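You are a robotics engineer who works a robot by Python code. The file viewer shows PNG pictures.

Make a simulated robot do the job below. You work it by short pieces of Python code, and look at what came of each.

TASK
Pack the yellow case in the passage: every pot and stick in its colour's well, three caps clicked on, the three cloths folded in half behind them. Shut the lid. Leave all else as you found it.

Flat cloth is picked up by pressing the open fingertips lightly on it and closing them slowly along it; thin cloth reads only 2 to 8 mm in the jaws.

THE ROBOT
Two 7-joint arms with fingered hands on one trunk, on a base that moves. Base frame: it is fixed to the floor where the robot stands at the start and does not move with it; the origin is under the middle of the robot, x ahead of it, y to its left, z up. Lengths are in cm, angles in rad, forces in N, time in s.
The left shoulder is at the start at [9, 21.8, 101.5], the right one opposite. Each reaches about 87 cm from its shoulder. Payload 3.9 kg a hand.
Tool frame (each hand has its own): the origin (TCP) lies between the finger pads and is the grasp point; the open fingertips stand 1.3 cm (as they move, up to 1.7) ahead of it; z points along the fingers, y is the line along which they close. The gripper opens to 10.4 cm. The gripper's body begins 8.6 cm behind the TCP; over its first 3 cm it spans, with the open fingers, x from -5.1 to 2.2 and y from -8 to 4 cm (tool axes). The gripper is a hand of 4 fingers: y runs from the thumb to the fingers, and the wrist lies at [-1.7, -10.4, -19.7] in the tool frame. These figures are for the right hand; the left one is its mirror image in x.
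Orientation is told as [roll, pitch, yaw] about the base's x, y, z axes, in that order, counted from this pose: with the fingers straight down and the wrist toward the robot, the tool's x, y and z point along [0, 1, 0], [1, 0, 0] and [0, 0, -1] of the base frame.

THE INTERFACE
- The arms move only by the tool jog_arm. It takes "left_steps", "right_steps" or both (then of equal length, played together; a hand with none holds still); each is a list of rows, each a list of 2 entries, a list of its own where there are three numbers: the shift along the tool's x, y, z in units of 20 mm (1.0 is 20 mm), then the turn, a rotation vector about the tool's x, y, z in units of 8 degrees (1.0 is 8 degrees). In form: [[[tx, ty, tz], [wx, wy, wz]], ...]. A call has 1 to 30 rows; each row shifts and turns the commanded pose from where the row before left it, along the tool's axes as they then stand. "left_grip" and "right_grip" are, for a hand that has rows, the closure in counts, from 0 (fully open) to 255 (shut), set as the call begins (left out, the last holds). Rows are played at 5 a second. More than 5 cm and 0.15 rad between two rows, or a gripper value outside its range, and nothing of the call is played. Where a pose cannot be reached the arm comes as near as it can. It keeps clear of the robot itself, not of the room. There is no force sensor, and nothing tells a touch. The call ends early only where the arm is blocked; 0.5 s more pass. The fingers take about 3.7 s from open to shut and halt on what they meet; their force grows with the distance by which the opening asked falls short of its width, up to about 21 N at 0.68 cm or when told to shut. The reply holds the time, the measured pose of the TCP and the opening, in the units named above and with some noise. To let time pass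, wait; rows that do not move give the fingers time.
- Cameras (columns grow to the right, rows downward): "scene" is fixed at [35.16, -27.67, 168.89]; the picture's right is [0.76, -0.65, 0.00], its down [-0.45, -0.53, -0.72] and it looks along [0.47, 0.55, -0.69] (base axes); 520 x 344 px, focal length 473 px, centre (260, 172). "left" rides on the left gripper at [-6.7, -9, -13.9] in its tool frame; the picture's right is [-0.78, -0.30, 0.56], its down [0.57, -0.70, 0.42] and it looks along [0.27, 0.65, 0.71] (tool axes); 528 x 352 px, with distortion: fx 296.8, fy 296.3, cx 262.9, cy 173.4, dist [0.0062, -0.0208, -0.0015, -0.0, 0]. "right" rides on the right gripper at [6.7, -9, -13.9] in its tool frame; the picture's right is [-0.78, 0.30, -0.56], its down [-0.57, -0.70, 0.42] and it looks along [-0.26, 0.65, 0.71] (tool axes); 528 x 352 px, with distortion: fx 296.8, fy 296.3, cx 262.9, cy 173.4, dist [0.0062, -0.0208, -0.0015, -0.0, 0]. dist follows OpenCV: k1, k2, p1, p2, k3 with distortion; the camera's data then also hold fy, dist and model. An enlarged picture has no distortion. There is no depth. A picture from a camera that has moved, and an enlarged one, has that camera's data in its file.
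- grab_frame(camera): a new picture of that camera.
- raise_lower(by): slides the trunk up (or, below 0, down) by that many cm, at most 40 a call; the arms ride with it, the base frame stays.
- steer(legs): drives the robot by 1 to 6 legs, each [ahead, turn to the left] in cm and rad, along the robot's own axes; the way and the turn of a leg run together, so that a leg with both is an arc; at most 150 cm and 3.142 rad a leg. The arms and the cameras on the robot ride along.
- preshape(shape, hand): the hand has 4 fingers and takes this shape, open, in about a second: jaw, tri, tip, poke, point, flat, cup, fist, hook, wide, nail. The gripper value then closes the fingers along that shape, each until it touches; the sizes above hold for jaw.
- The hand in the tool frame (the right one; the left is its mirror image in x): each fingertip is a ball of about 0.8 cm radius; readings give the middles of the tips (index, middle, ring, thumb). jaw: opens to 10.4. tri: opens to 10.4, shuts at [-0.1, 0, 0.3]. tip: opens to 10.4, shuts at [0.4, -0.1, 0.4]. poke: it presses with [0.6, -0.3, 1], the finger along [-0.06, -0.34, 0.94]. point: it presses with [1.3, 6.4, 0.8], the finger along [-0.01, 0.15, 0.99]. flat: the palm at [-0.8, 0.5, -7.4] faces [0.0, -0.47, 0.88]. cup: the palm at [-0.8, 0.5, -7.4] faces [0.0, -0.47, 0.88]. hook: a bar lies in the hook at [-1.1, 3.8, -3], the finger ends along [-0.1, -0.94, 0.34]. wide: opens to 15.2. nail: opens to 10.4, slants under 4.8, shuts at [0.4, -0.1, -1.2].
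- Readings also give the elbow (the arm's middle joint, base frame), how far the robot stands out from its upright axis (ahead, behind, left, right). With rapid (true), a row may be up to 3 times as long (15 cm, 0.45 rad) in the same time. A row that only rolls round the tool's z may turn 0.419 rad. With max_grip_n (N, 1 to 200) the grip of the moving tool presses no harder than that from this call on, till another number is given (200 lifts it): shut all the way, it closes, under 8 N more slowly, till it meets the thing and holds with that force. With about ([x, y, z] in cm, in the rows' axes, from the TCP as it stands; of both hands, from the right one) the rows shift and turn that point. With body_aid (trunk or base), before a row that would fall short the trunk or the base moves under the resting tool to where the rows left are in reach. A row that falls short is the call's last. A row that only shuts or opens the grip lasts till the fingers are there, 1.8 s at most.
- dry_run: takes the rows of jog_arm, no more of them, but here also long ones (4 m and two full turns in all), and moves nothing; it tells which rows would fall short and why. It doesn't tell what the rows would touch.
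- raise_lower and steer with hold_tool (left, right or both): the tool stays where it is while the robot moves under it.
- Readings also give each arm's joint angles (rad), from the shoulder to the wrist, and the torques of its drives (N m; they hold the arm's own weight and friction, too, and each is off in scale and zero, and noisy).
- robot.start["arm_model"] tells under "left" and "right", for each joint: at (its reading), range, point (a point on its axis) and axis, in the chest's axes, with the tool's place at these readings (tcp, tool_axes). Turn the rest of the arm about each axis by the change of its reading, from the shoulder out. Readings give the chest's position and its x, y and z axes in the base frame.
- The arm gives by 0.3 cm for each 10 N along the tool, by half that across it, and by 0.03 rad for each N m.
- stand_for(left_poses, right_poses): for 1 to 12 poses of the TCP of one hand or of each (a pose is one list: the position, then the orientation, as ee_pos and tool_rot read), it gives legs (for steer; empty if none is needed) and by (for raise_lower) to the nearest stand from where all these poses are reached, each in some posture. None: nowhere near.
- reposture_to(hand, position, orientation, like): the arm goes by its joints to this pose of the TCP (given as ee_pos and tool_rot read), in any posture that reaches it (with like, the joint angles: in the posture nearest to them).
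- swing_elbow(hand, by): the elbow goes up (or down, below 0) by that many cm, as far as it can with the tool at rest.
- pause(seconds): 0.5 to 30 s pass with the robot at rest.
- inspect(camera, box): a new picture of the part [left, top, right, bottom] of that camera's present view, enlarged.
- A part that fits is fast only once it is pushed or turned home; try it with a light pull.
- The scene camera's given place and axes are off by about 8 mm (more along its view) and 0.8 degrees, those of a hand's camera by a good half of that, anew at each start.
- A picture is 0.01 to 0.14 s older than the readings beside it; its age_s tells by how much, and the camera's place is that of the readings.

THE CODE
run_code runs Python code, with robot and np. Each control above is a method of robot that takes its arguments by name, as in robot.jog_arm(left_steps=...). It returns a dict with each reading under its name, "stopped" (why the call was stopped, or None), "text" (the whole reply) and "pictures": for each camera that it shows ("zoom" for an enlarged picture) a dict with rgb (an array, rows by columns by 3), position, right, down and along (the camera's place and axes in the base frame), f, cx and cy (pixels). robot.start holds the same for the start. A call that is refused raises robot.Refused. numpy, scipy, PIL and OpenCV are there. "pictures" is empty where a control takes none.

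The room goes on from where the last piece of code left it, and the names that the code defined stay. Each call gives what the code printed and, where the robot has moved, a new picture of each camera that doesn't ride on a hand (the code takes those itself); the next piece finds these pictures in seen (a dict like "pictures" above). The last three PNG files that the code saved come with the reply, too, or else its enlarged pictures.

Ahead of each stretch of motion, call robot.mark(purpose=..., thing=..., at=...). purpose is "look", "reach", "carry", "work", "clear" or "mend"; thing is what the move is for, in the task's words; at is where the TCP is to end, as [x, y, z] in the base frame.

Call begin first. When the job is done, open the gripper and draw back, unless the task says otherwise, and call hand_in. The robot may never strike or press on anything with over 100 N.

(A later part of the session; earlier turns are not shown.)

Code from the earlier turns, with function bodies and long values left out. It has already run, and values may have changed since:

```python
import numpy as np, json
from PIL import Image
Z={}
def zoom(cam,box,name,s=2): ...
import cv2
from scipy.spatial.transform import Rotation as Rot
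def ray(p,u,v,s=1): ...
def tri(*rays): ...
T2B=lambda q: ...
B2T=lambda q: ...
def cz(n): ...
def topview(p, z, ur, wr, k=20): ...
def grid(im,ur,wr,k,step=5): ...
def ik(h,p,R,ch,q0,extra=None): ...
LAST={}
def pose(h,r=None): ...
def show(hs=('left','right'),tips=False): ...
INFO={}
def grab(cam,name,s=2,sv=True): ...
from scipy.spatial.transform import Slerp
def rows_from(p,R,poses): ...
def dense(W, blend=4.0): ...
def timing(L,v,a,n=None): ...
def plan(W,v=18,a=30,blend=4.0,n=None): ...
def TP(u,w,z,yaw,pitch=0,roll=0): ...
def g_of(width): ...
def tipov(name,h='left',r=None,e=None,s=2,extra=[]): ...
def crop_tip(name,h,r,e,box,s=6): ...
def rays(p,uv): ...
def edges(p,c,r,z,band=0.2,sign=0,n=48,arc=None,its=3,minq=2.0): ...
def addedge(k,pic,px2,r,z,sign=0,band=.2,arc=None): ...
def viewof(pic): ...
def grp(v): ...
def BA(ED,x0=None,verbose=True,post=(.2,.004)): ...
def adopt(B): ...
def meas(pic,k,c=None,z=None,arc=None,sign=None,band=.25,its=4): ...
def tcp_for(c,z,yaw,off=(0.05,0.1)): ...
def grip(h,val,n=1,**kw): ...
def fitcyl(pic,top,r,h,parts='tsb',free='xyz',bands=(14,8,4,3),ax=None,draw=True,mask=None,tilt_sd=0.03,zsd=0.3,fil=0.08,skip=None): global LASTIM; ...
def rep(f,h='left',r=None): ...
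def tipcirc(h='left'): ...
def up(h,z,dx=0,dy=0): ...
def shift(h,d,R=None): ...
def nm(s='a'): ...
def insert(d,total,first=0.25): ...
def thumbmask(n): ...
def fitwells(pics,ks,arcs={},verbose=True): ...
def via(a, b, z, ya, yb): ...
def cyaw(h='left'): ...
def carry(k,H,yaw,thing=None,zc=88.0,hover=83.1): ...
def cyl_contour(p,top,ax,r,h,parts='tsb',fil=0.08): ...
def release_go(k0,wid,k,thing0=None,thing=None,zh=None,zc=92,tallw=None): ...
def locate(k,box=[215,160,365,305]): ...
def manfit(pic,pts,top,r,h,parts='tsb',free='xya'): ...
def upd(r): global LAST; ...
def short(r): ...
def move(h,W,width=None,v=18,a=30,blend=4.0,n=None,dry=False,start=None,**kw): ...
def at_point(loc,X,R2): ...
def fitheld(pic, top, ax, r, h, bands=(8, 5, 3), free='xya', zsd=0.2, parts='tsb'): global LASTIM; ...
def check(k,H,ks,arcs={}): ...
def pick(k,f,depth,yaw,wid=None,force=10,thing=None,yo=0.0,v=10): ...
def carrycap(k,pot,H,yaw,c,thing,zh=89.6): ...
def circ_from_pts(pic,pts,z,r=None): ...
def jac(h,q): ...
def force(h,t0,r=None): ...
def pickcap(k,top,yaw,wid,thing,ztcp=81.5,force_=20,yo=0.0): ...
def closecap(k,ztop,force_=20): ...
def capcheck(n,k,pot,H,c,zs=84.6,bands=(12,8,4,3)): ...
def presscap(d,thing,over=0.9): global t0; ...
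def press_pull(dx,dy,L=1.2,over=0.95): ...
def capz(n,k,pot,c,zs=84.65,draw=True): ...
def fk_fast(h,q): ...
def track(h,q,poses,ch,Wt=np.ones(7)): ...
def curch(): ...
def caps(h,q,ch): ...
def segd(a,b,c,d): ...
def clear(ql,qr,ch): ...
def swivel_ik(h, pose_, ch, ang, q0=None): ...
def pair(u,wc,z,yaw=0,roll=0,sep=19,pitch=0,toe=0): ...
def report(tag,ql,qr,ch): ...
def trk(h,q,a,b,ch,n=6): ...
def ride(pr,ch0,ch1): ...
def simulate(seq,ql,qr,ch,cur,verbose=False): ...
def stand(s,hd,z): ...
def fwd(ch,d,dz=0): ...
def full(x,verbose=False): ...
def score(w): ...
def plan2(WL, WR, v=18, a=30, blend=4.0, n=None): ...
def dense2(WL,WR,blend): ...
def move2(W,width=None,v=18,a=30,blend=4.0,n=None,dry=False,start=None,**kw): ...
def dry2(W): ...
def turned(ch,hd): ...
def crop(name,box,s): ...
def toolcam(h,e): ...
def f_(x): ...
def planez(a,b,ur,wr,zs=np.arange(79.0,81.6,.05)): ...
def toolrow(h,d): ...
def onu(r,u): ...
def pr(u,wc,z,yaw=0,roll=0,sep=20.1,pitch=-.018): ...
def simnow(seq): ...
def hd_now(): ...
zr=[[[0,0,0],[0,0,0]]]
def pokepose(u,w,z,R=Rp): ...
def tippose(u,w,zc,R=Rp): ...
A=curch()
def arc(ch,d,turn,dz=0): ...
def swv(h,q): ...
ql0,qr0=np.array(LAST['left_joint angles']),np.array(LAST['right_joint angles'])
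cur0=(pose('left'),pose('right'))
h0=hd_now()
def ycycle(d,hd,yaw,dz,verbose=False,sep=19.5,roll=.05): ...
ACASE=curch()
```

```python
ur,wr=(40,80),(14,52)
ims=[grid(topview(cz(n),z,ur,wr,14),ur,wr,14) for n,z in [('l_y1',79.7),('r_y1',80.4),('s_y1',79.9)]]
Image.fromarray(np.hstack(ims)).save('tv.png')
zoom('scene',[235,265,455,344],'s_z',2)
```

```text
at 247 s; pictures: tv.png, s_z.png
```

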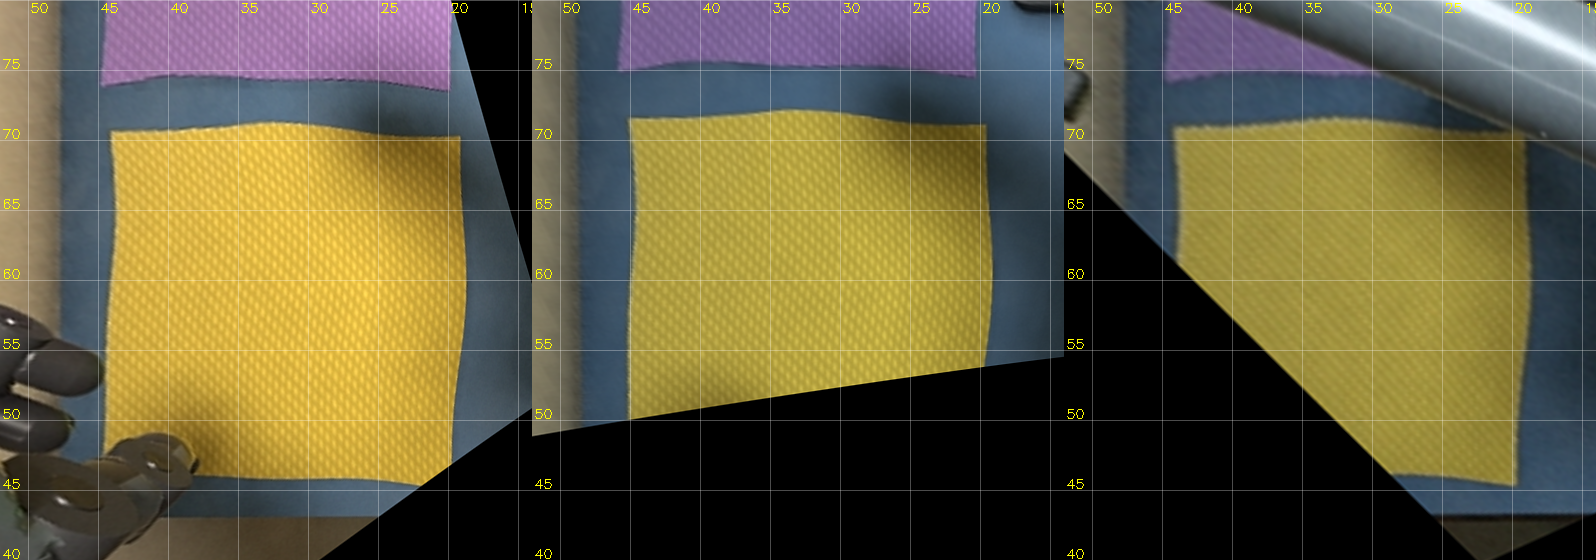

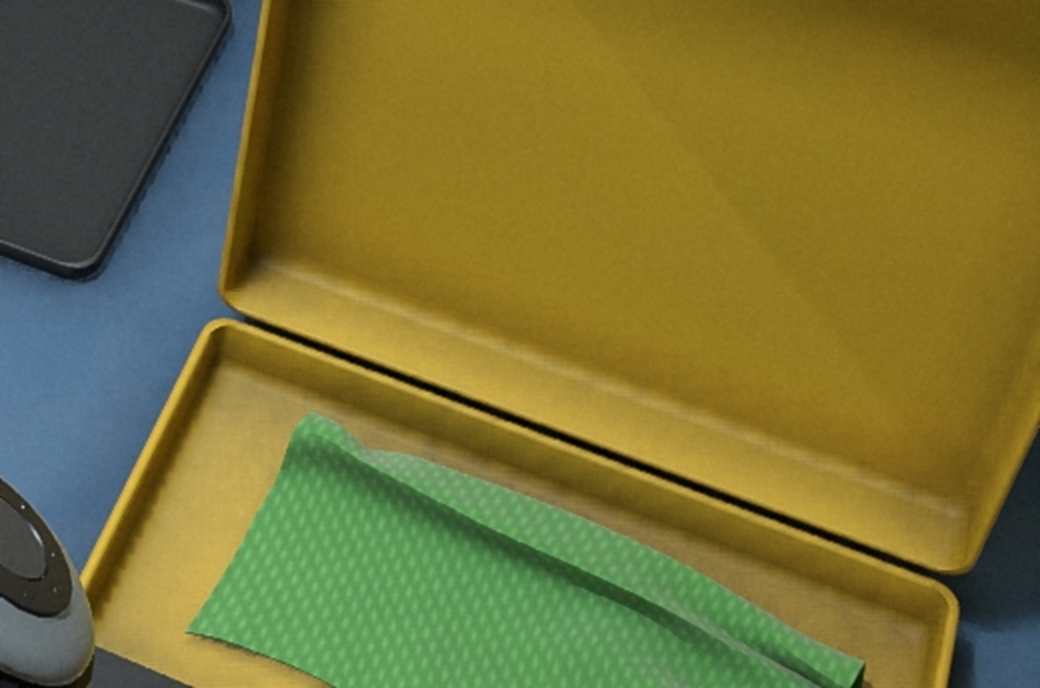

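```python
def pc(u,wc,z,yaw=.1,roll=.06,sep=19.1,pitch=-.018,dr=(0,0,.7)):
    a,b=pair(u,wc,z,yaw,roll,sep,pitch); return (a,(b[0]+T2B(dr),b[1]))
W=[pc(50.2,31.3,88)]
simnow([('pre',W[0]),('down',pc(50.2,31.45,81))])
print(move2(W,v=20,a=30,dry=True)['text'][:200])
```

```text
pre      wallL=2.2 wallR=36.9 arms=1.6 low=94.3 bodyL=7.4 bodyR=4.9 jl=0.49 jr=0.44 err=-0.0 
        L [ 0.94  0.51 -1.18  1.21  0.87 -0.69  0.29] [  6.  34. 116.] R [ 0.27  0.15 -0.67  1.63 -0.36 -1.57  1.41] [ 33. -16. 102.] tcp [50. 41. 88.] [50. 22. 89.]
down     wallL=2.1 wallR=36.9 arms=1.6 low=92.6 bodyL=6.3 bodyR=4.9 jl=0.45 jr=0.46 err=-0.0 
        L [ 0.92  0.37 -1.23  0.95  0.91 -0.53  0.2 ] [  8.  31. 114.] R [ 0.25  0.15 -0.72  1.45 -0.38 -1.4   1.52] [ 33. -16. 102.] tcp [50. 41. 81.] [50. 22. 82.]
every row is in reach
left fingertips at the last pose, as now bent (base frame): [[28.8, 59.0, 87.6], [27.8, 60.6, 87.7], [24.9, 60.6, 93.6], [25.4, 57.8, 87.7]]
right fingertips at the last pose, as
at 247 s; pictures: scene
```

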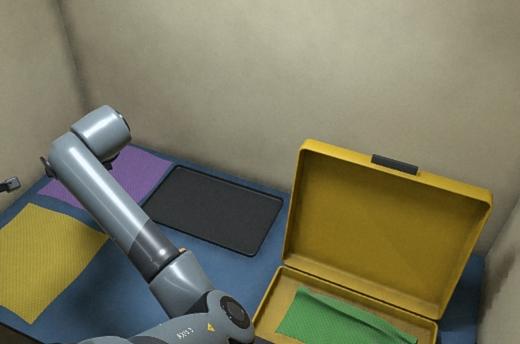

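```python
def pmid(a,b,t=.5,sep=20.3,dz=0):
    out=[];c=[(a[0][0]+a[1][0])/2,(b[0][0]+b[1][0])/2]; c=c[0]+(c[1]-c[0])*t+[0,0,dz]
    d=[(x[0][0]-x[1][0]) for x in(a,b)]; an=[np.arctan2(v[1],v[0]) for v in d]; an=an[0]+(an[1]-an[0])*t
    v=np.array([np.cos(an),np.sin(an),0])*sep/2+[0,0,(d[0][2]+d[1][2])/4]
    return tuple((c+s*v,Slerp([0,1],Rot.from_matrix([a[i][1],b[i][1]]))(t).as_matrix()) for i,s in((0,1),(1,-1)))
cur=(pose('left'),pose('right'))
Wy=[pmid(cur,W[0],1/3),pmid(cur,W[0],2/3,20),W[0]]
simnow([('a',Wy[0]),('b',Wy[1]),('c',Wy[2])])
d=move2(Wy,v=18,a=25,dry=True); print(d['text'][:60])
if d['text'].startswith('every'):
    r=move2(Wy,width=5.0,v=18,a=25)
    show()
    grab('left','l_y2'); grab('right','r_y2')
```

```text
a        wallL=8.0 wallR=33.6 arms=2.6 low=98.2 bodyL=6.8 bodyR=8.3 jl=0.38 jr=0.61 err=-0.0 
        L [ 0.88  0.42 -1.06  1.58  0.36 -1.33  1.15] [  6.  32. 113.] R [ 0.29  0.54 -0.37  1.9   0.25 -1.37  0.65] [ 42. -23. 106.] tcp [50. 32. 97.] [62. 16. 98.]
b        wallL=5.8 wallR=36.1 arms=2.4 low=95.4 bodyL=7.4 bodyR=6.8 jl=0.74 jr=0.55 err=-0.0 
        L [ 0.87  0.51 -1.09  1.45  0.52 -0.98  0.79] [  5.  34. 114.] R [ 0.24  0.36 -0.53  1.85 -0.11 -1.46  1.03] [ 37. -20. 103.] tcp [50. 37. 93.] [56. 18. 93.]
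c        wallL=2.2 wallR=36.9 arms=1.6 low=94.3 bodyL=7.4 bodyR=4.9 jl=0.71 jr=0.44 err=-0.0 
        L [ 0.94  0.51 -1.16  1.21  0.86 -0.69  0.29] [  6.  34. 115.] R [ 0.26  0.15 -0.67  1.63 -0.37 -1.57  1.4 ] [ 33. -15. 102.] tcp [50. 41. 88.] [50. 22. 89.]
every row is in reach
left fingertips at the last pose, as n
left T [50.13 40.88 88.  ] rpy [0.058, -0.023, 0.105] w 4.78 elb [  5.5   34.07 115.31] q [0.932, 0.513, -1.159, 1.22, 0.859, -0.695, 0.295]
right T [50.15 21.78 88.74] rpy [0.061, -0.019, 0.1] w 4.96 elb [ 35.03 -15.98 102.4 ] q [0.304, 0.223, -0.731, 1.653, -0.291, -1.593, 1.475]
t 249.9 chest [  3.61 -10.21 129.03] hd 1.236
at 250 s; pictures: scene, l_y2.png, r_y2.png
```

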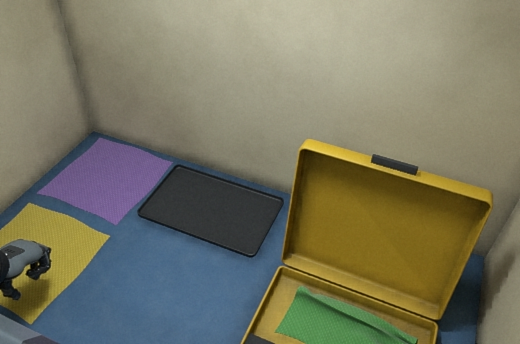

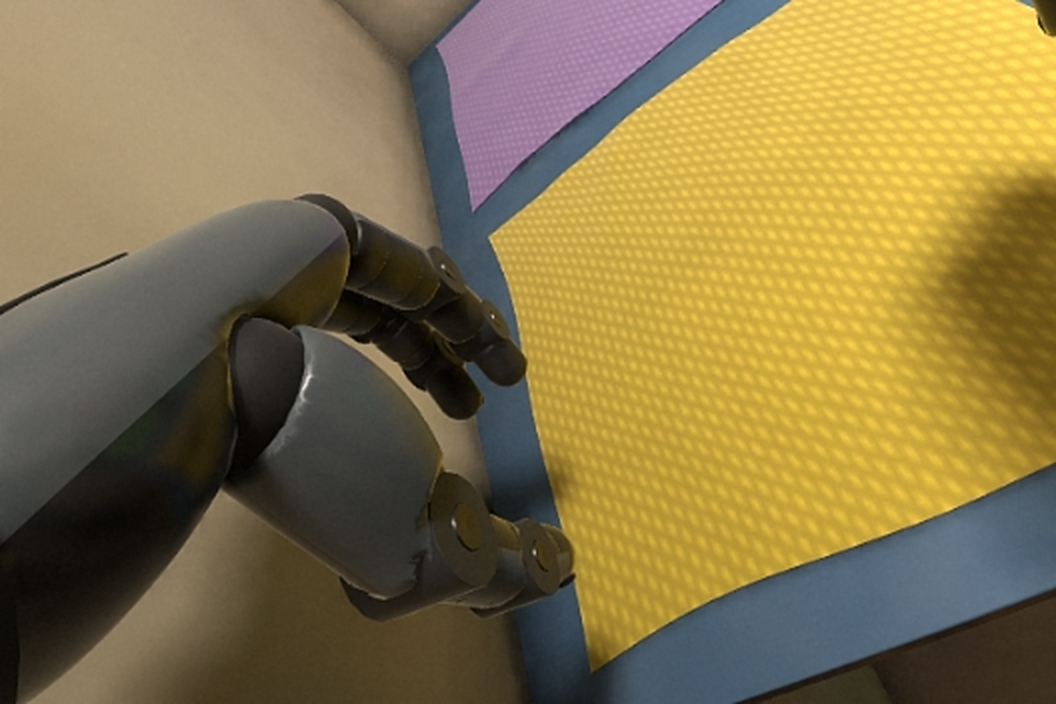

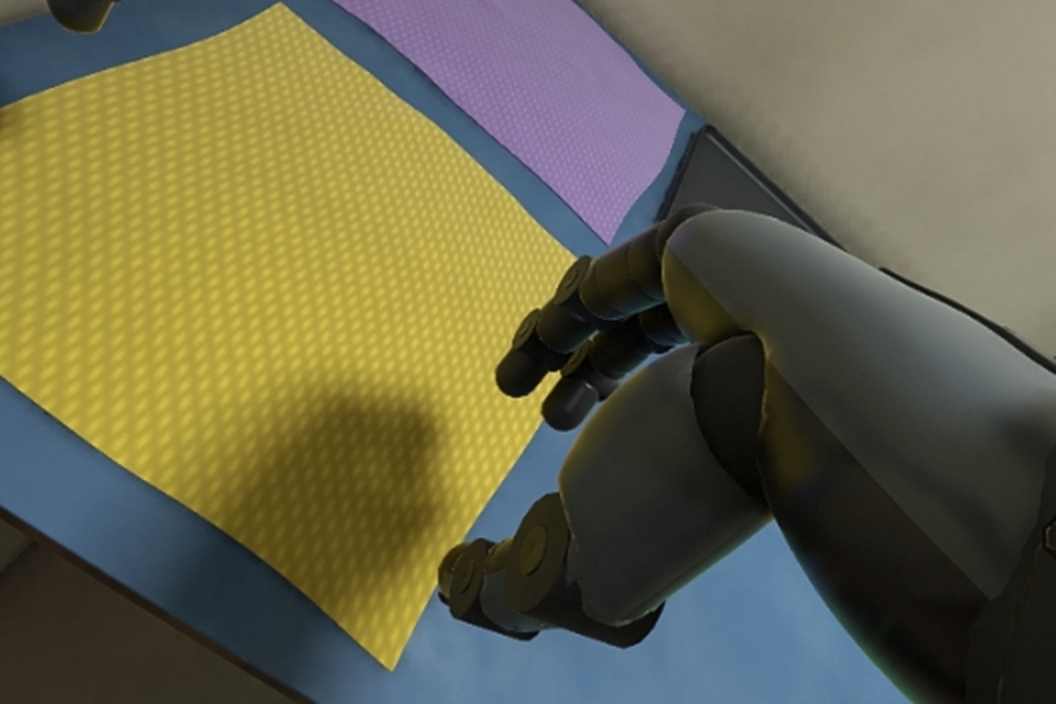

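```python
r=move2([pc(50.2,31.45,83.2)],v=8,a=15)
grab('left','l_y3',sv=False); grab('right','r_y3',sv=False)
show(tips=True)
TL0,TR0=np.array(LAST['left_joint torques']),np.array(LAST['right_joint torques'])
zl=planez('l_y2','l_y3',(48,56),(32,39)); zr_=planez('r_y2','r_y3',(48,56),(24,31)); print(zl,zr_)
ur,wr=(40,60),(14,52)
ims=[grid(topview(cz(n),z,ur,wr,20),ur,wr,20) for n,z in [('l_y2',zl[0][0]),('r_y2',zr_[0][0])]]
for im,h in zip(ims,('left','right')):
    p,R=pose(h)
    for t in LAST[h+'_fingertips']:
        x=B2T(p+R@t); cv2.circle(im,(int((wr[1]-x[1])*20),int((ur[1]-x[0])*20)),16,(255,0,0),1)
Image.fromarray(np.vstack(ims)).save('tv.png')
```

```text
left T [50.16 40.97 83.17] rpy [0.061, -0.012, 0.096] w 4.78 elb [  7.12  32.17 113.89] q [0.915, 0.417, -1.19, 1.044, 0.88, -0.6, 0.218]
   tips [[-1.01, 3.2, 0.44], [1.1, 3.3, 0.4], [3.09, -0.69, -5.4], [-0.05, -3.45, 0.31]] tq [16.57, 4.56, 7.43, 4.71, -0.89, 0.62, -0.01]
right T [50.22 21.86 83.9 ] rpy [0.06, -0.019, 0.101] w 4.96 elb [ 34.36 -16.25 102.1 ] q [0.283, 0.213, -0.757, 1.527, -0.312, -1.473, 1.534]
   tips [[0.92, 3.36, 0.43], [-1.12, 3.3, 0.4], [-2.96, -0.68, -5.39], [0.01, -3.47, 0.36]] tq [12.69, -1.92, 1.47, 11.67, -1.89, 0.19, 0.0]
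t 251.7 chest [  3.6  -10.2  129.04] hd 1.236
[(np.float64(79.65), np.float64(0.98))] [(np.float64(80.7), np.float64(0.52))]
at 252 s; pictures: scene, tv.png
```

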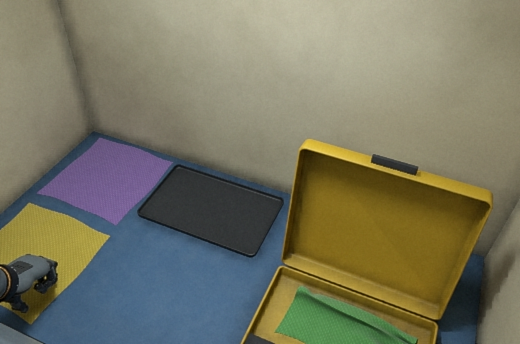

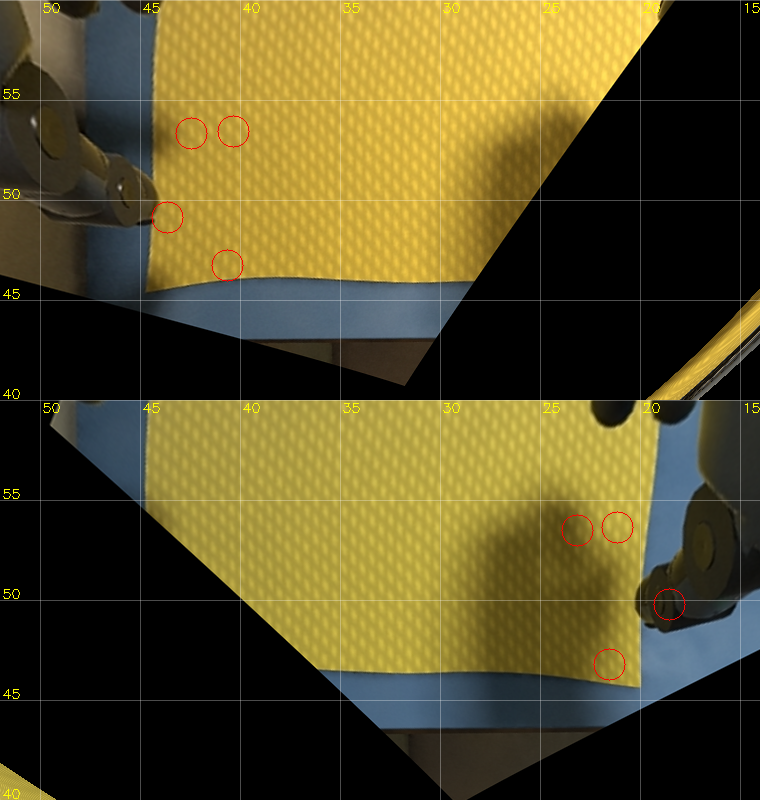

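```python
print(planez('r_y2','r_y3',(52,60),(27,34)),planez('r_y2','r_y3',(55,62),(26,33)),planez('r_y2','r_y3',(49,55),(23,28)))
zR=np.median([planez('r_y2','r_y3',a,b)[0][0] for a,b in [((52,60),(27,34)),((55,62),(26,33)),((49,55),(23,28))]])
zL=79.65
cl,cr=zL+1.44,zR+1.29
print(cl,cr)
r=move2([pc(50.5,31.45,cl+0.5,dr=(0,0,cr-cl))],v=4,a=10)
TL0,TR0=np.array(LAST['left_joint torques']),np.array(LAST['right_joint torques'])
r=move2([pc(50.5,31.45,cl-0.25,dr=(0,0,cr-cl))],v=1.5,a=8)
show(tips=True); print(force('left',TL0),force('right',TR0))
```

```text
[(np.float64(80.4), np.float64(0.82))] [(np.float64(80.55), np.float64(0.81))] [(np.float64(81.05), np.float64(0.56)), (np.float64(80.95), np.float64(0.56))]
81.09 81.84
left T [50.51 41.02 81.11] rpy [0.063, -0.021, 0.105] w 4.8 elb [  8.35  30.78 113.31] q [0.913, 0.351, -1.201, 0.927, 0.894, -0.543, 0.183]
   tips [[-1.01, 3.2, 0.44], [1.1, 3.3, 0.4], [3.09, -0.69, -5.4], [-0.05, -3.45, 0.31]] tq [14.01, 3.55, 4.98, 3.15, -0.66, 0.24, -0.1]
right T [50.4  21.87 81.82] rpy [0.061, -0.023, 0.103] w 5.0 elb [ 34.17 -16.15 102.09] q [0.283, 0.208, -0.766, 1.459, -0.325, -1.414, 1.564]
   tips [[0.92, 3.36, 0.43], [-1.1, 3.38, 0.35], [-2.96, -0.68, -5.39], [0.01, -3.47, 0.36]] tq [11.0, -2.87, 0.98, 9.28, -1.15, 0.0, 0.05]
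t 254.1 chest [  3.51 -10.29 129.05] hd 1.236
[ 0.36 -0.14  3.94] [ 0.58 -0.26  4.23]
at 254 s; pictures: scene
```

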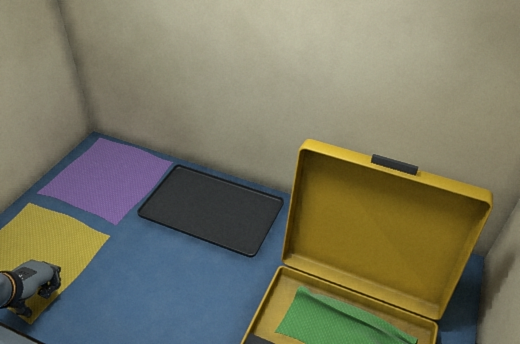

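```python
robot.mark(purpose='work',thing='yellow cloth',at=[float(x) for x in T2B([50.5,31.45,81.1])])
r=upd(robot.jog_arm(left_steps=zr*3,right_steps=zr*3,left_grip=255,right_grip=255,max_grip_n=200))
if max(LAST['left_width'],LAST['right_width'])>0.9: r=upd(robot.jog_arm(left_steps=zr,right_steps=zr,left_grip=255,right_grip=255))
show(tips=True); print(force('left',TL0),force('right',TR0))
grab('left','l_y4'); grab('right','r_y4')
```

```text
left T [50.6  41.03 81.13] rpy [0.06, -0.021, 0.105] w 2.1 elb [  8.47  30.84 113.29] q [0.915, 0.351, -1.201, 0.925, 0.902, -0.541, 0.178]
   tips [[-0.88, 2.03, 0.38], [1.08, 0.16, 0.4], [3.09, -0.69, -5.4], [0.05, -3.16, 0.24]] tq [13.77, 4.19, 4.72, 3.09, -0.71, -0.11, -0.14]
right T [50.4  21.9  81.81] rpy [0.061, -0.017, 0.103] w 2.32 elb [ 34.2  -16.13 102.01] q [0.283, 0.206, -0.764, 1.461, -0.321, -1.415, 1.562]
   tips [[0.8, 1.0, 0.38], [-1.13, 2.96, 0.38], [-2.96, -0.68, -5.39], [0.02, -1.9, 0.26]] tq [11.29, -1.28, 0.99, 8.91, -1.31, 0.05, 0.03]
t 255.9 chest [  3.53 -10.27 129.04] hd 1.236
[3.08 0.32 2.29] [-1.76 -0.84  5.46]
at 257 s; pictures: scene, l_y4.png, r_y4.png
```

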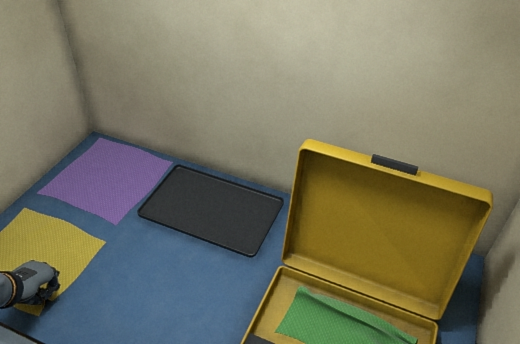

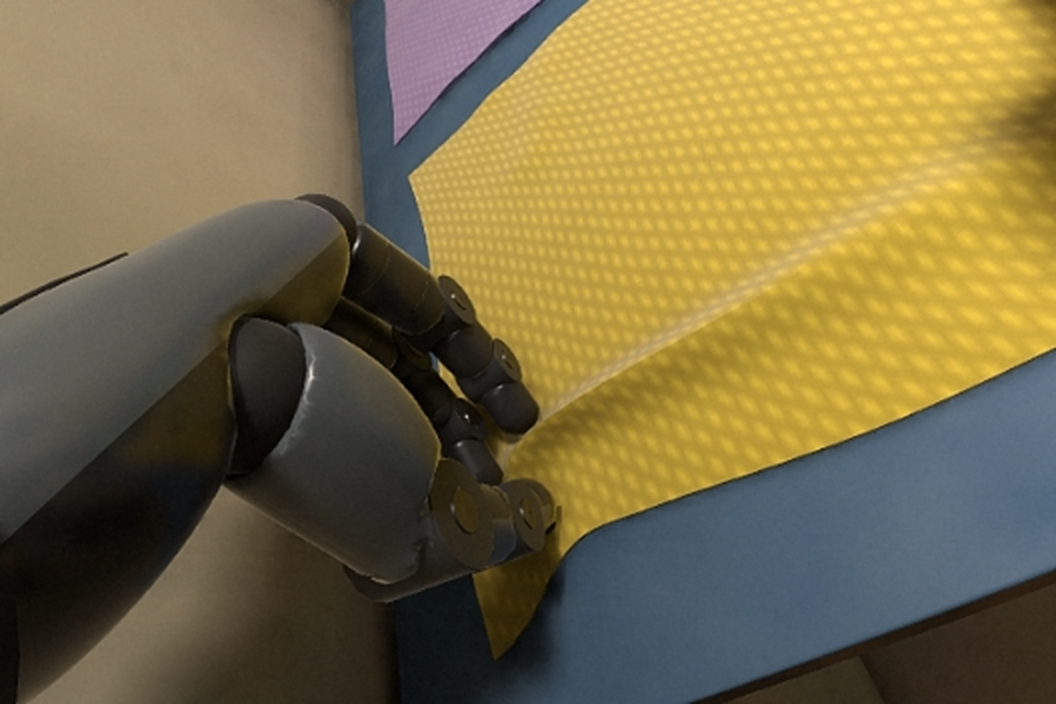

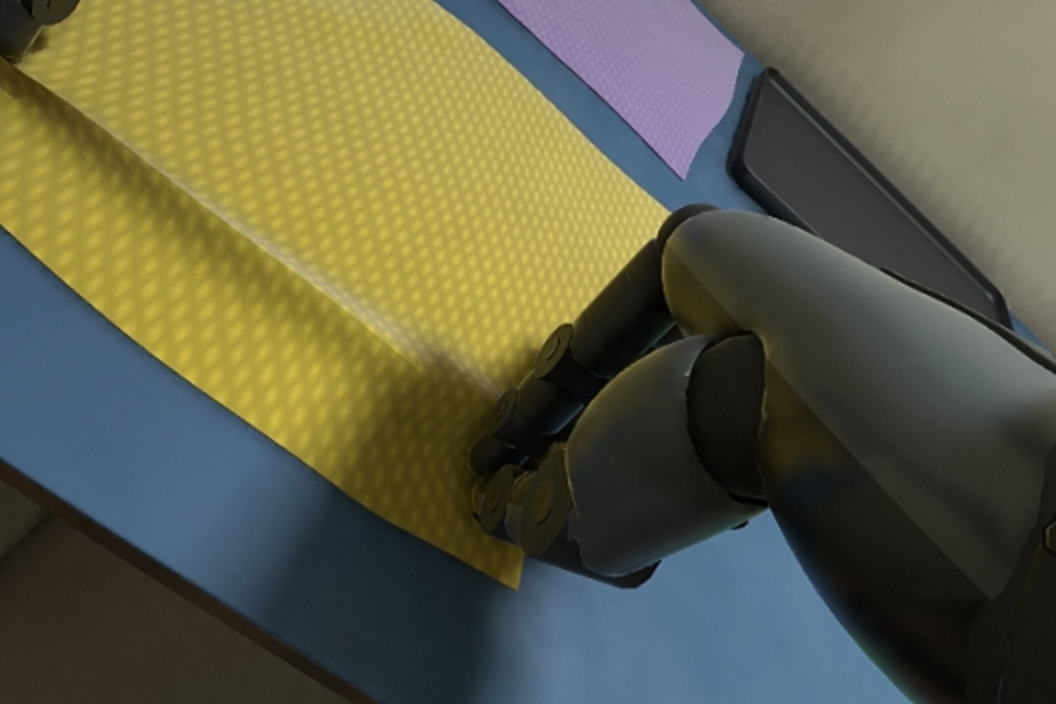

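```python
grab('left','l_y4',sv=False); I=INFO['l_y4']; print({k:I[k] for k in I if 'width' in k or 'tips' in k or k=='t'})
if 'left_width' not in I:
    r=upd(robot.pause(seconds=0.5)); show(tips=True)
zoom('left',[200,170,350,340],'l_z',2); zoom('right',[190,170,340,310],'r_z',2); zoom('scene',[0,230,110,330],'s_z',2)
```

```text
{}
left T [50.54 41.02 81.21] rpy [0.06, -0.019, 0.105] w 0.0 elb [  8.39  30.87 113.32] q [0.915, 0.353, -1.201, 0.929, 0.901, -0.545, 0.18]
   tips [[-0.65, 0.53, 0.32], [1.16, -0.87, -0.11], [2.96, -0.39, -6.42], [-0.07, -0.79, -0.02]] tq [12.72, 3.63, 4.45, 3.54, -0.58, 0.18, -0.09]
right T [50.39 21.85 81.7 ] rpy [0.061, -0.019, 0.101] w 0.48 elb [ 34.2  -16.13 102.01] q [0.283, 0.208, -0.766, 1.457, -0.321, -1.412, 1.564]
   tips [[0.71, 0.25, 0.39], [-1.14, 1.68, 0.13], [-3.07, -0.64, -6.29], [-0.33, -0.25, 0.09]] tq [12.29, -1.56, 1.55, 10.53, -1.78, -0.03, -0.03]
t 257.7 chest [  3.48 -10.28 129.04] hd 1.236
at 258 s; pictures: scene, l_z.png, r_z.png, s_z.png
```

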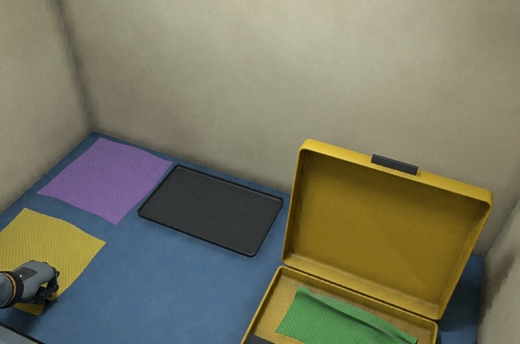

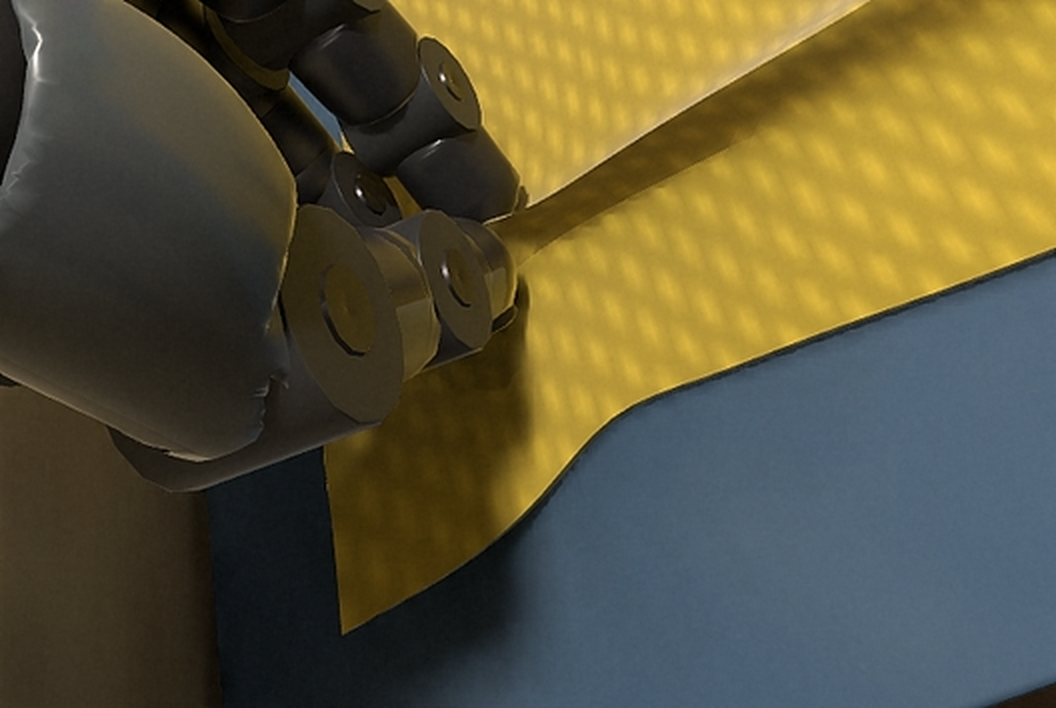

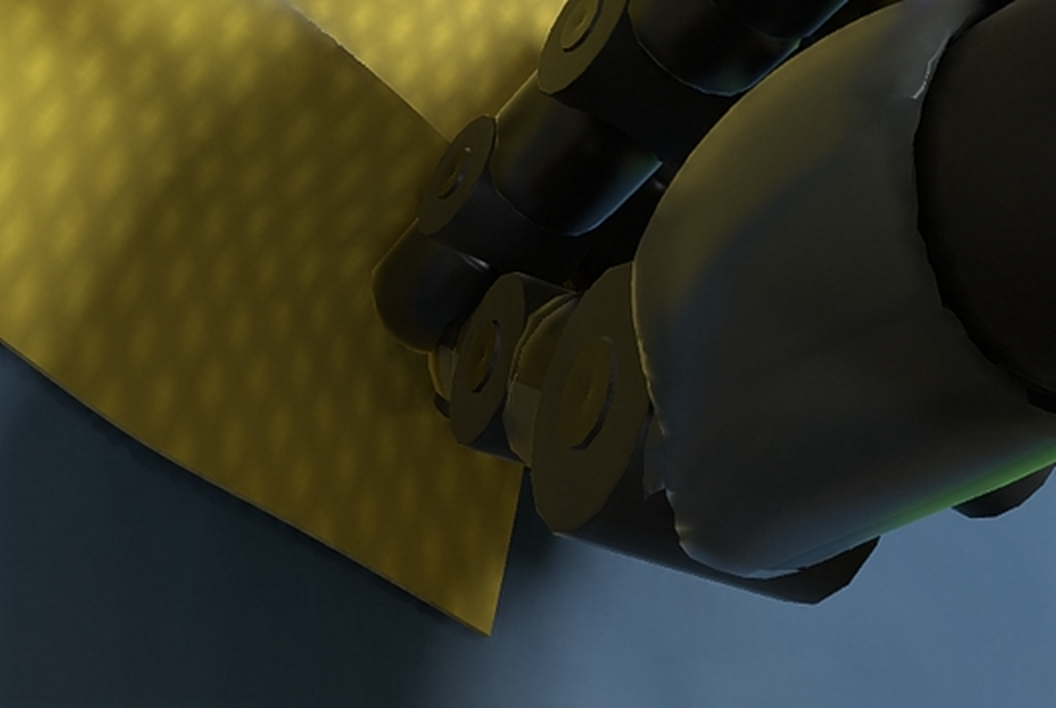

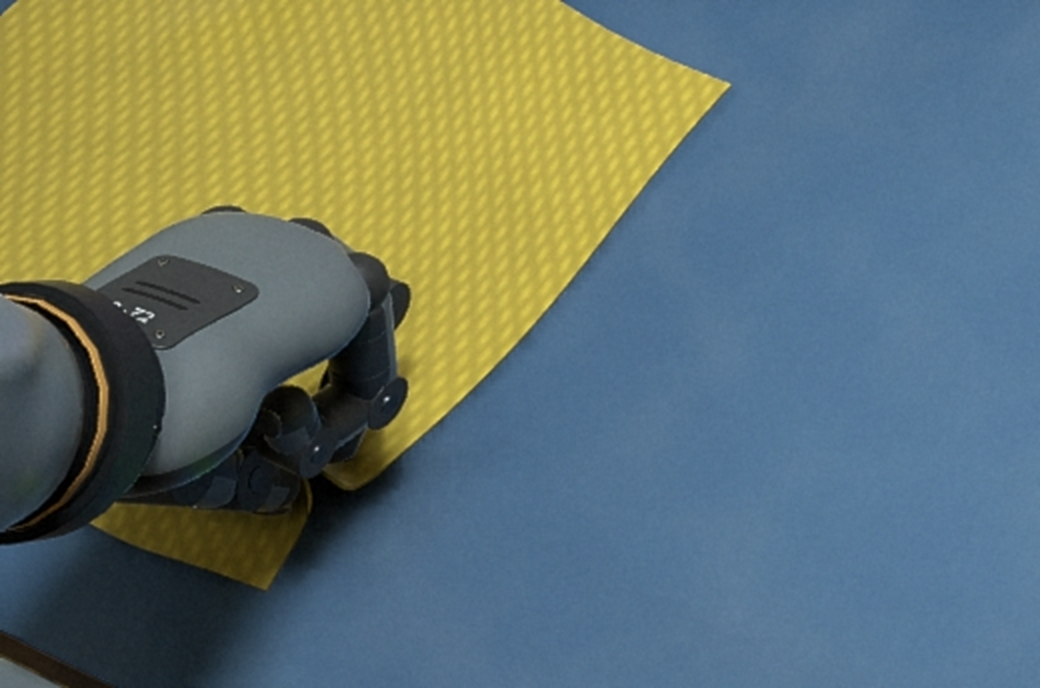

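```python
robot.mark(purpose='carry',thing='yellow cloth',at=[float(x) for x in T2B([66,-38.6,84])])
r=move2([pc(50.8,31.4,84),pc(52,31.0,90)],v=5,a=8,blend=2)
show(tips=True)
grab('left','l_y5'); grab('right','r_y5')
```

```text
left T [51.98 40.56 89.64] rpy [0.059, -0.016, 0.096] w 0.0 elb [  7.32  33.74 116.3 ] q [0.988, 0.471, -1.159, 1.168, 0.901, -0.723, 0.267]
   tips [[-0.69, 0.55, 0.38], [1.16, -0.87, -0.11], [2.96, -0.39, -6.42], [-0.13, -0.73, 0.02]] tq [16.06, 5.35, 8.24, 4.43, -1.23, 0.58, 0.02]
right T [52.1  21.55 90.65] rpy [0.061, -0.019, 0.1] w 0.24 elb [ 35.72 -15.77 102.68] q [0.323, 0.234, -0.679, 1.674, -0.265, -1.609, 1.419]
   tips [[0.71, 0.25, 0.39], [-1.09, 1.53, 0.12], [-3.03, -0.45, -6.47], [-0.26, -0.19, -0.01]] tq [12.91, -1.92, 1.91, 11.09, -1.95, 0.11, -0.02]
t 260.8 chest [  3.64 -10.17 129.08] hd 1.236
at 261 s; pictures: scene, l_y5.png, r_y5.png
```

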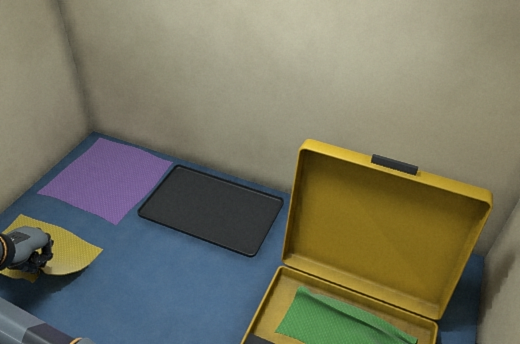

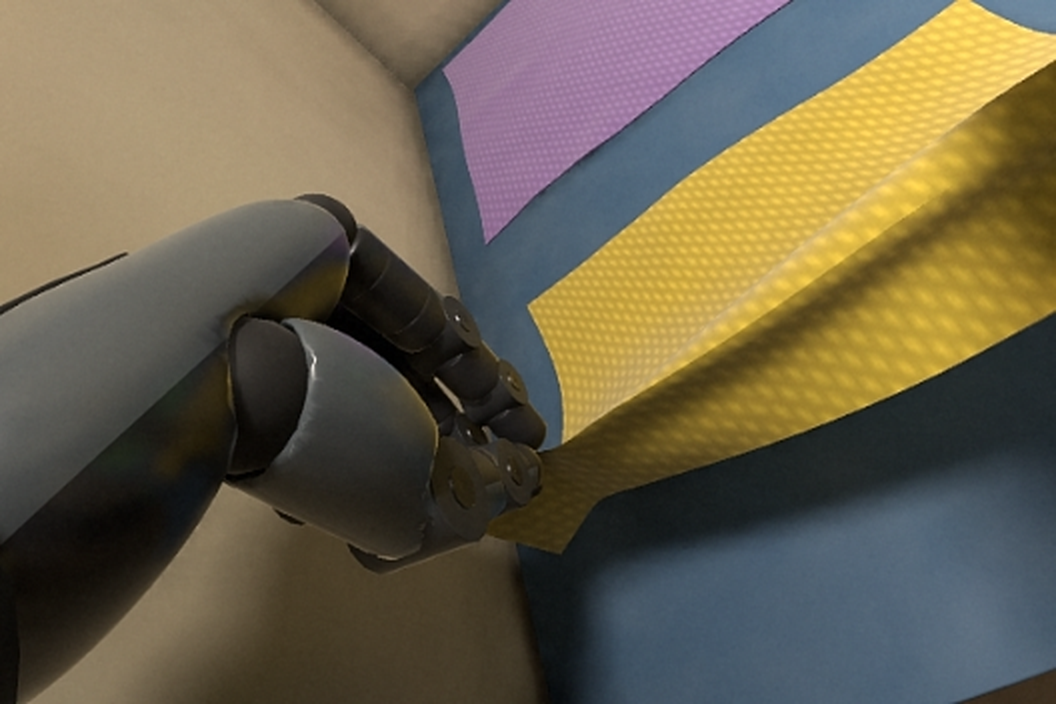

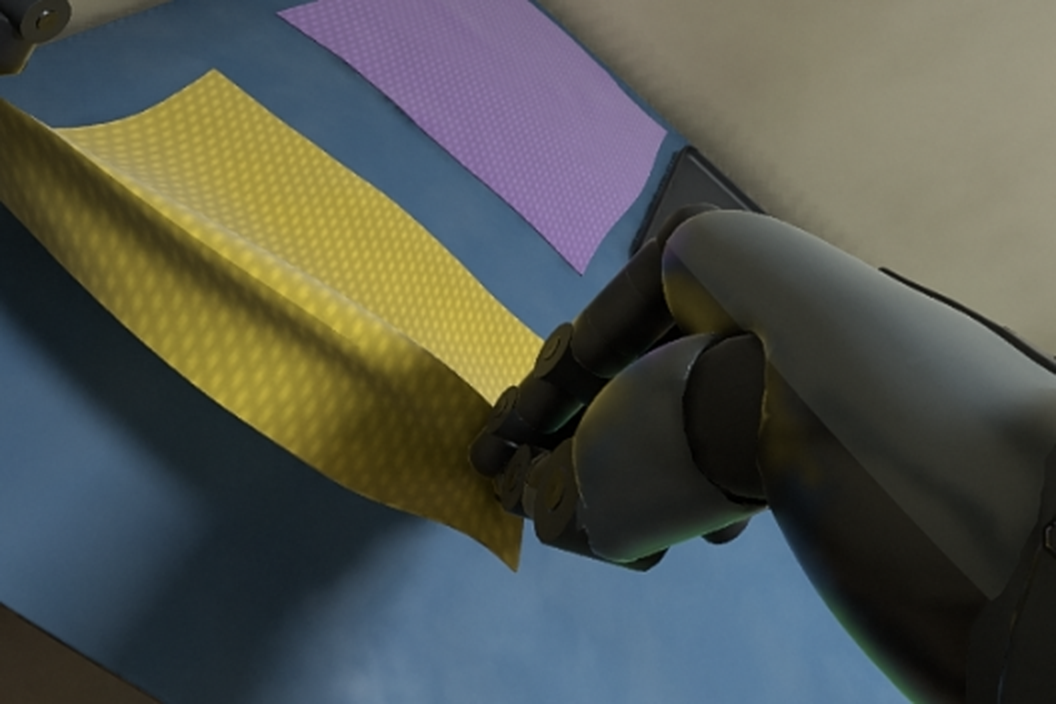

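```python
Bn=curch(); turn=-0.222-hd_now()
A3=arc(Bn,7,turn)
print(B2T(A3[0]),B2T(ACASE[0]))
SEP=19.15
over=pc(63,-39.2,110,sep=SEP,pitch=-.12)
Wa=pc(54,30.5,100,sep=SEP); Wc=ride(over,A3,Bn)
Wl=[Wa,pmid(Wa,Wc,1/3,SEP,2),pmid(Wa,Wc,2/3,SEP,1.5),Wc]
simnow([('a',Wl[0]),('b',Wl[1]),('c',Wl[2]),('d',Wl[3]),('back',A3),('land',pc(61.5,-39.2,101.5,sep=SEP)),('half',pc(73,-39.2,90,sep=SEP)),('end',pc(66.5,-39.2,83.5,sep=SEP))])
print(move2(Wl,v=12,a=15,dry=True)['text'][:80])
for f in np.linspace(0,1,7):
    c=arc(Bn,7*f,turn*f); x=ride(Wc,Bn,c); print(B2T(x[0][0]).round(1),B2T(x[1][0]).round(1))
```

```text
[ 10.09  -8.32 129.08] [ 10.11  -8.42 129.06]
a        wallL=3.0 wallR=37.2 arms=1.7 low=96.9 bodyL=7.4 bodyR=5.6 jl=0.70 jr=0.18 err=-0.0 
        L [ 1.12  0.53 -1.09  1.29  0.97 -0.9   0.3 ] [  8.  35. 120.] R [ 0.43  0.24 -0.57  1.83 -0.2  -1.82  1.27] [ 38. -13. 104.] tcp [ 54.  40. 100.] [ 54.  21. 101.]
b        wallL=4.4 wallR=37.1 arms=1.8 low=98.0 bodyL=7.6 bodyR=7.2 jl=0.80 jr=0.20 err=-0.0 
        L [ 1.09  0.56 -1.08  1.59  0.65 -1.21  0.88] [  7.  36. 120.] R [ 0.39  0.42 -0.38  2.04  0.07 -1.7   0.91] [ 41. -18. 105.] tcp [ 52.  35. 105.] [ 59.  17. 106.]
c        wallL=6.3 wallR=34.7 arms=1.8 low=99.5 bodyL=6.8 bodyR=8.4 jl=0.43 jr=0.33 err=-0.0 
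        L [ 1.12  0.44 -1.1   1.7   0.47 -1.58  1.29] [ 10.  34. 120.] R [ 0.36  0.55 -0.17  2.08  0.42 -1.55  0.53] [ 43. -22. 107.] tcp [ 51.  30. 108.] [ 63.  14. 109.]
d        wallL=10.9 wallR=33.1 arms=1.8 low=101.5 bodyL=5.1 bodyR=9.2 jl=0.07 jr=0.45 err=-0.0 
        L [ 1.18  0.22 -1.12  1.64  0.41 -1.94  1.63] [ 15.  29. 119.] R [ 0.38  0.64  0.01  1.98  0.79 -1.48  0.12] [ 45. -23. 109.] tcp [ 50.  23. 110.] [ 66.  13. 111.]
back     wallL=30.6 wallR=5.6 arms=1.8 low=101.5 bodyL=5.1 bodyR=9.2 jl=0.07 jr=0.53 err=0.0 
        L [ 1.18  0.22 -1.12  1.64  0.41 -1.94  1.63] [ 49.   3. 119.] R [ 0.38  0.64  0.01  1.98  0.79 -1.48  0.12] [ 22. -51. 109.] tcp [ 63. -30. 110.] [ 63. -49. 111.]
land     wallL=30.5 wallR=5.8 arms=1.8 low=99.7 bodyL=5.0 bodyR=9.1 jl=0.08 jr=0.54 err=-0.0 
        L [ 1.06  0.21 -1.2   1.59  0.4  -1.83  1.67] [ 48.   4. 116.] R [ 0.28  0.61 -0.07  1.93  0.74 -1.41  0.08] [ 19. -50. 107.] tcp [ 61. -30. 102.] [ 61. -49. 102.]
half     wallL=30.5 wallR=5.8 arms=1.8 low=101.0 bodyL=3.8 bodyR=7.5 jl=0.26 jr=0.66 err=-0.0 
        L [ 1.09  0.07 -1.31  0.94  0.43 -1.31  1.58] [ 46.   0. 116.] R [ 0.57  0.46 -0.26  1.25  0.68 -1.04 -0.08] [ 28. -46. 109.] tcp [ 73. -30.  90.] [ 73. -49.  91.]
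end      wallL=30.4 wallR=5.8 arms=1.8 low=94.6 bodyL=3.6 bodyR=7.8 jl=0.45 jr=0.78 err=-0.0 
        L [ 0.96  0.05 -1.41  1.02  0.32 -1.33  1.73] [ 44.   1. 112.] R [ 0.33  0.47 -0.25  1.4   0.65 -0.96 -0.1 ] [ 22. -46. 105.] tcp [ 66. -30.  84.] [ 66. -49.  84.]
every row is in reach
left fingertips at the last pose, as now bent (base frame)
[ 50.1  22.9 110. ] [ 66.2  12.6 110.7]
[ 55.9  15.5 110. ] [ 70.    2.6 110.7]
[ 60.3   7.2 110. ] [ 72.1  -7.8 110.7]
[ 63.3  -1.7 110. ] [ 72.5 -18.5 110.7]
[ 64.7 -11.  110. ] [ 71.  -29.1 110.7]
[ 64.7 -20.4 110. ] [ 67.8 -39.3 110.7]
[ 63.  -29.6 110. ] [ 63.  -48.8 110.7]
at 261 s; pictures: scene
```

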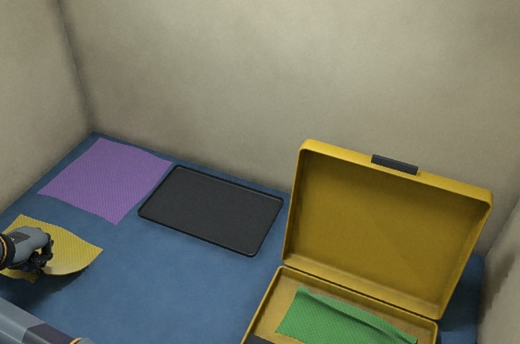

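```python
def pk(u,z,wc=-39.2,pitch=-.018): return pc(u,wc,z,yaw=.04,roll=.02,sep=SEP,pitch=pitch)
over=pk(63,108.5,pitch=-.1); Wc=ride(over,A3,Bn)
Wl=[Wa,pmid(Wa,Wc,1/3,SEP,2),pmid(Wa,Wc,2/3,SEP,1.5),Wc]
d=move2(Wl,v=11,a=12,dry=True); print(d['text'][:30])
if d['text'].startswith('every'):
    r=move2(Wl,v=11,a=12); show()
    grab('left','l_y6'); grab('right','r_y6')
```

```text
every row is in reach
left fin
left T [ 50.14  22.95 108.51] rpy [0.021, -0.101, 1.044] w 0.0 elb [ 13.53  30.02 118.31] q [1.122, 0.258, -1.122, 1.688, 0.382, -1.859, 1.599]
right T [ 66.23  12.6  109.13] rpy [0.024, -0.092, 1.039] w 0.24 elb [ 45.32 -23.62 108.9 ] q [0.367, 0.653, -0.059, 1.99, 0.703, -1.461, 0.195]
t 266.3 chest [  3.63 -10.18 129.13] hd 1.236
at 267 s; pictures: scene, l_y6.png, r_y6.png
```

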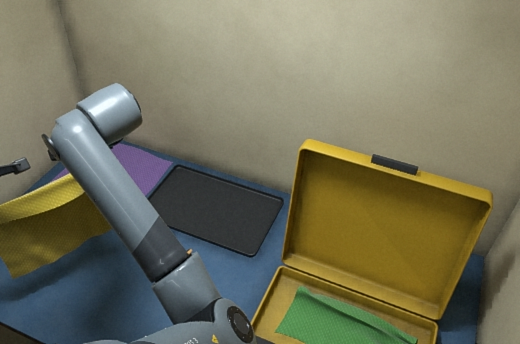

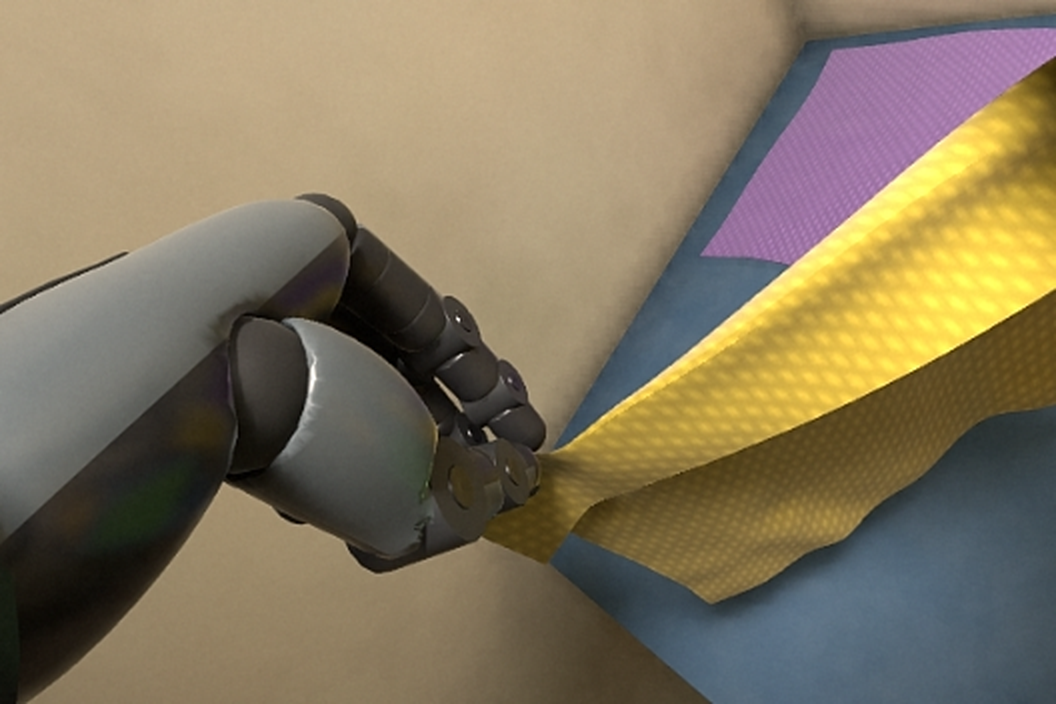

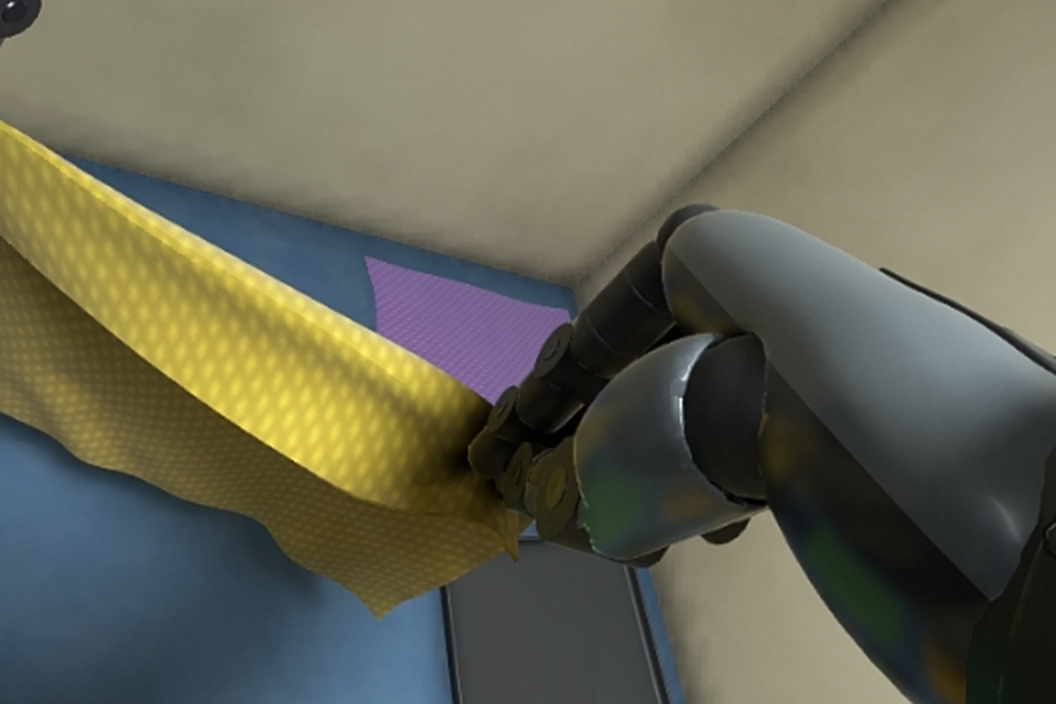

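```python
grab('scene','s_y6',sv=False); zoom('scene',[0,160,130,290],'s_z',1)
print(Z['s_z']['rgb'].shape)
X,e=tri(ray(cz('s_y6'),10.5,278.5,1),ray(cz('l_y6'),712,604,2)); print('bottom left',B2T(X),e)
ch=curch()
def tolay(X): return B2T(A3[0]+A3[1]@ch[1].T@(X-ch[0]))
print(tolay(X))
if X[2]>85.5:
    r=upd(robot.steer(legs=[[7,round(-0.222-hd_now(),3)]])); show(); print(hd_now())
    grab('left','l_y7'); grab('right','r_y7'); grab('scene','s_y7',sv=False)
```

```text
(344, 520, 3)
bottom left [48.7  24.11 88.82] [0.13, 0.13]
[ 63.28 -27.8   88.79]
left T [ 63.59 -28.44 108.49] rpy [0.021, -0.101, 0.063] w 0.0 elb [ 49.02   5.87 118.22] q [1.121, 0.258, -1.122, 1.686, 0.382, -1.857, 1.597]
right T [ 63.85 -47.58 109.08] rpy [0.017, -0.096, 0.06] w 0.28 elb [ 22.07 -50.29 108.9 ] q [0.363, 0.653, -0.059, 1.995, 0.696, -1.457, 0.195]
t 270.5 chest [ 10.09  -8.31 129.13] hd 0.257
-0.20037872512960758
at 272 s; pictures: scene, s_z.png, l_y7.png, r_y7.png
```

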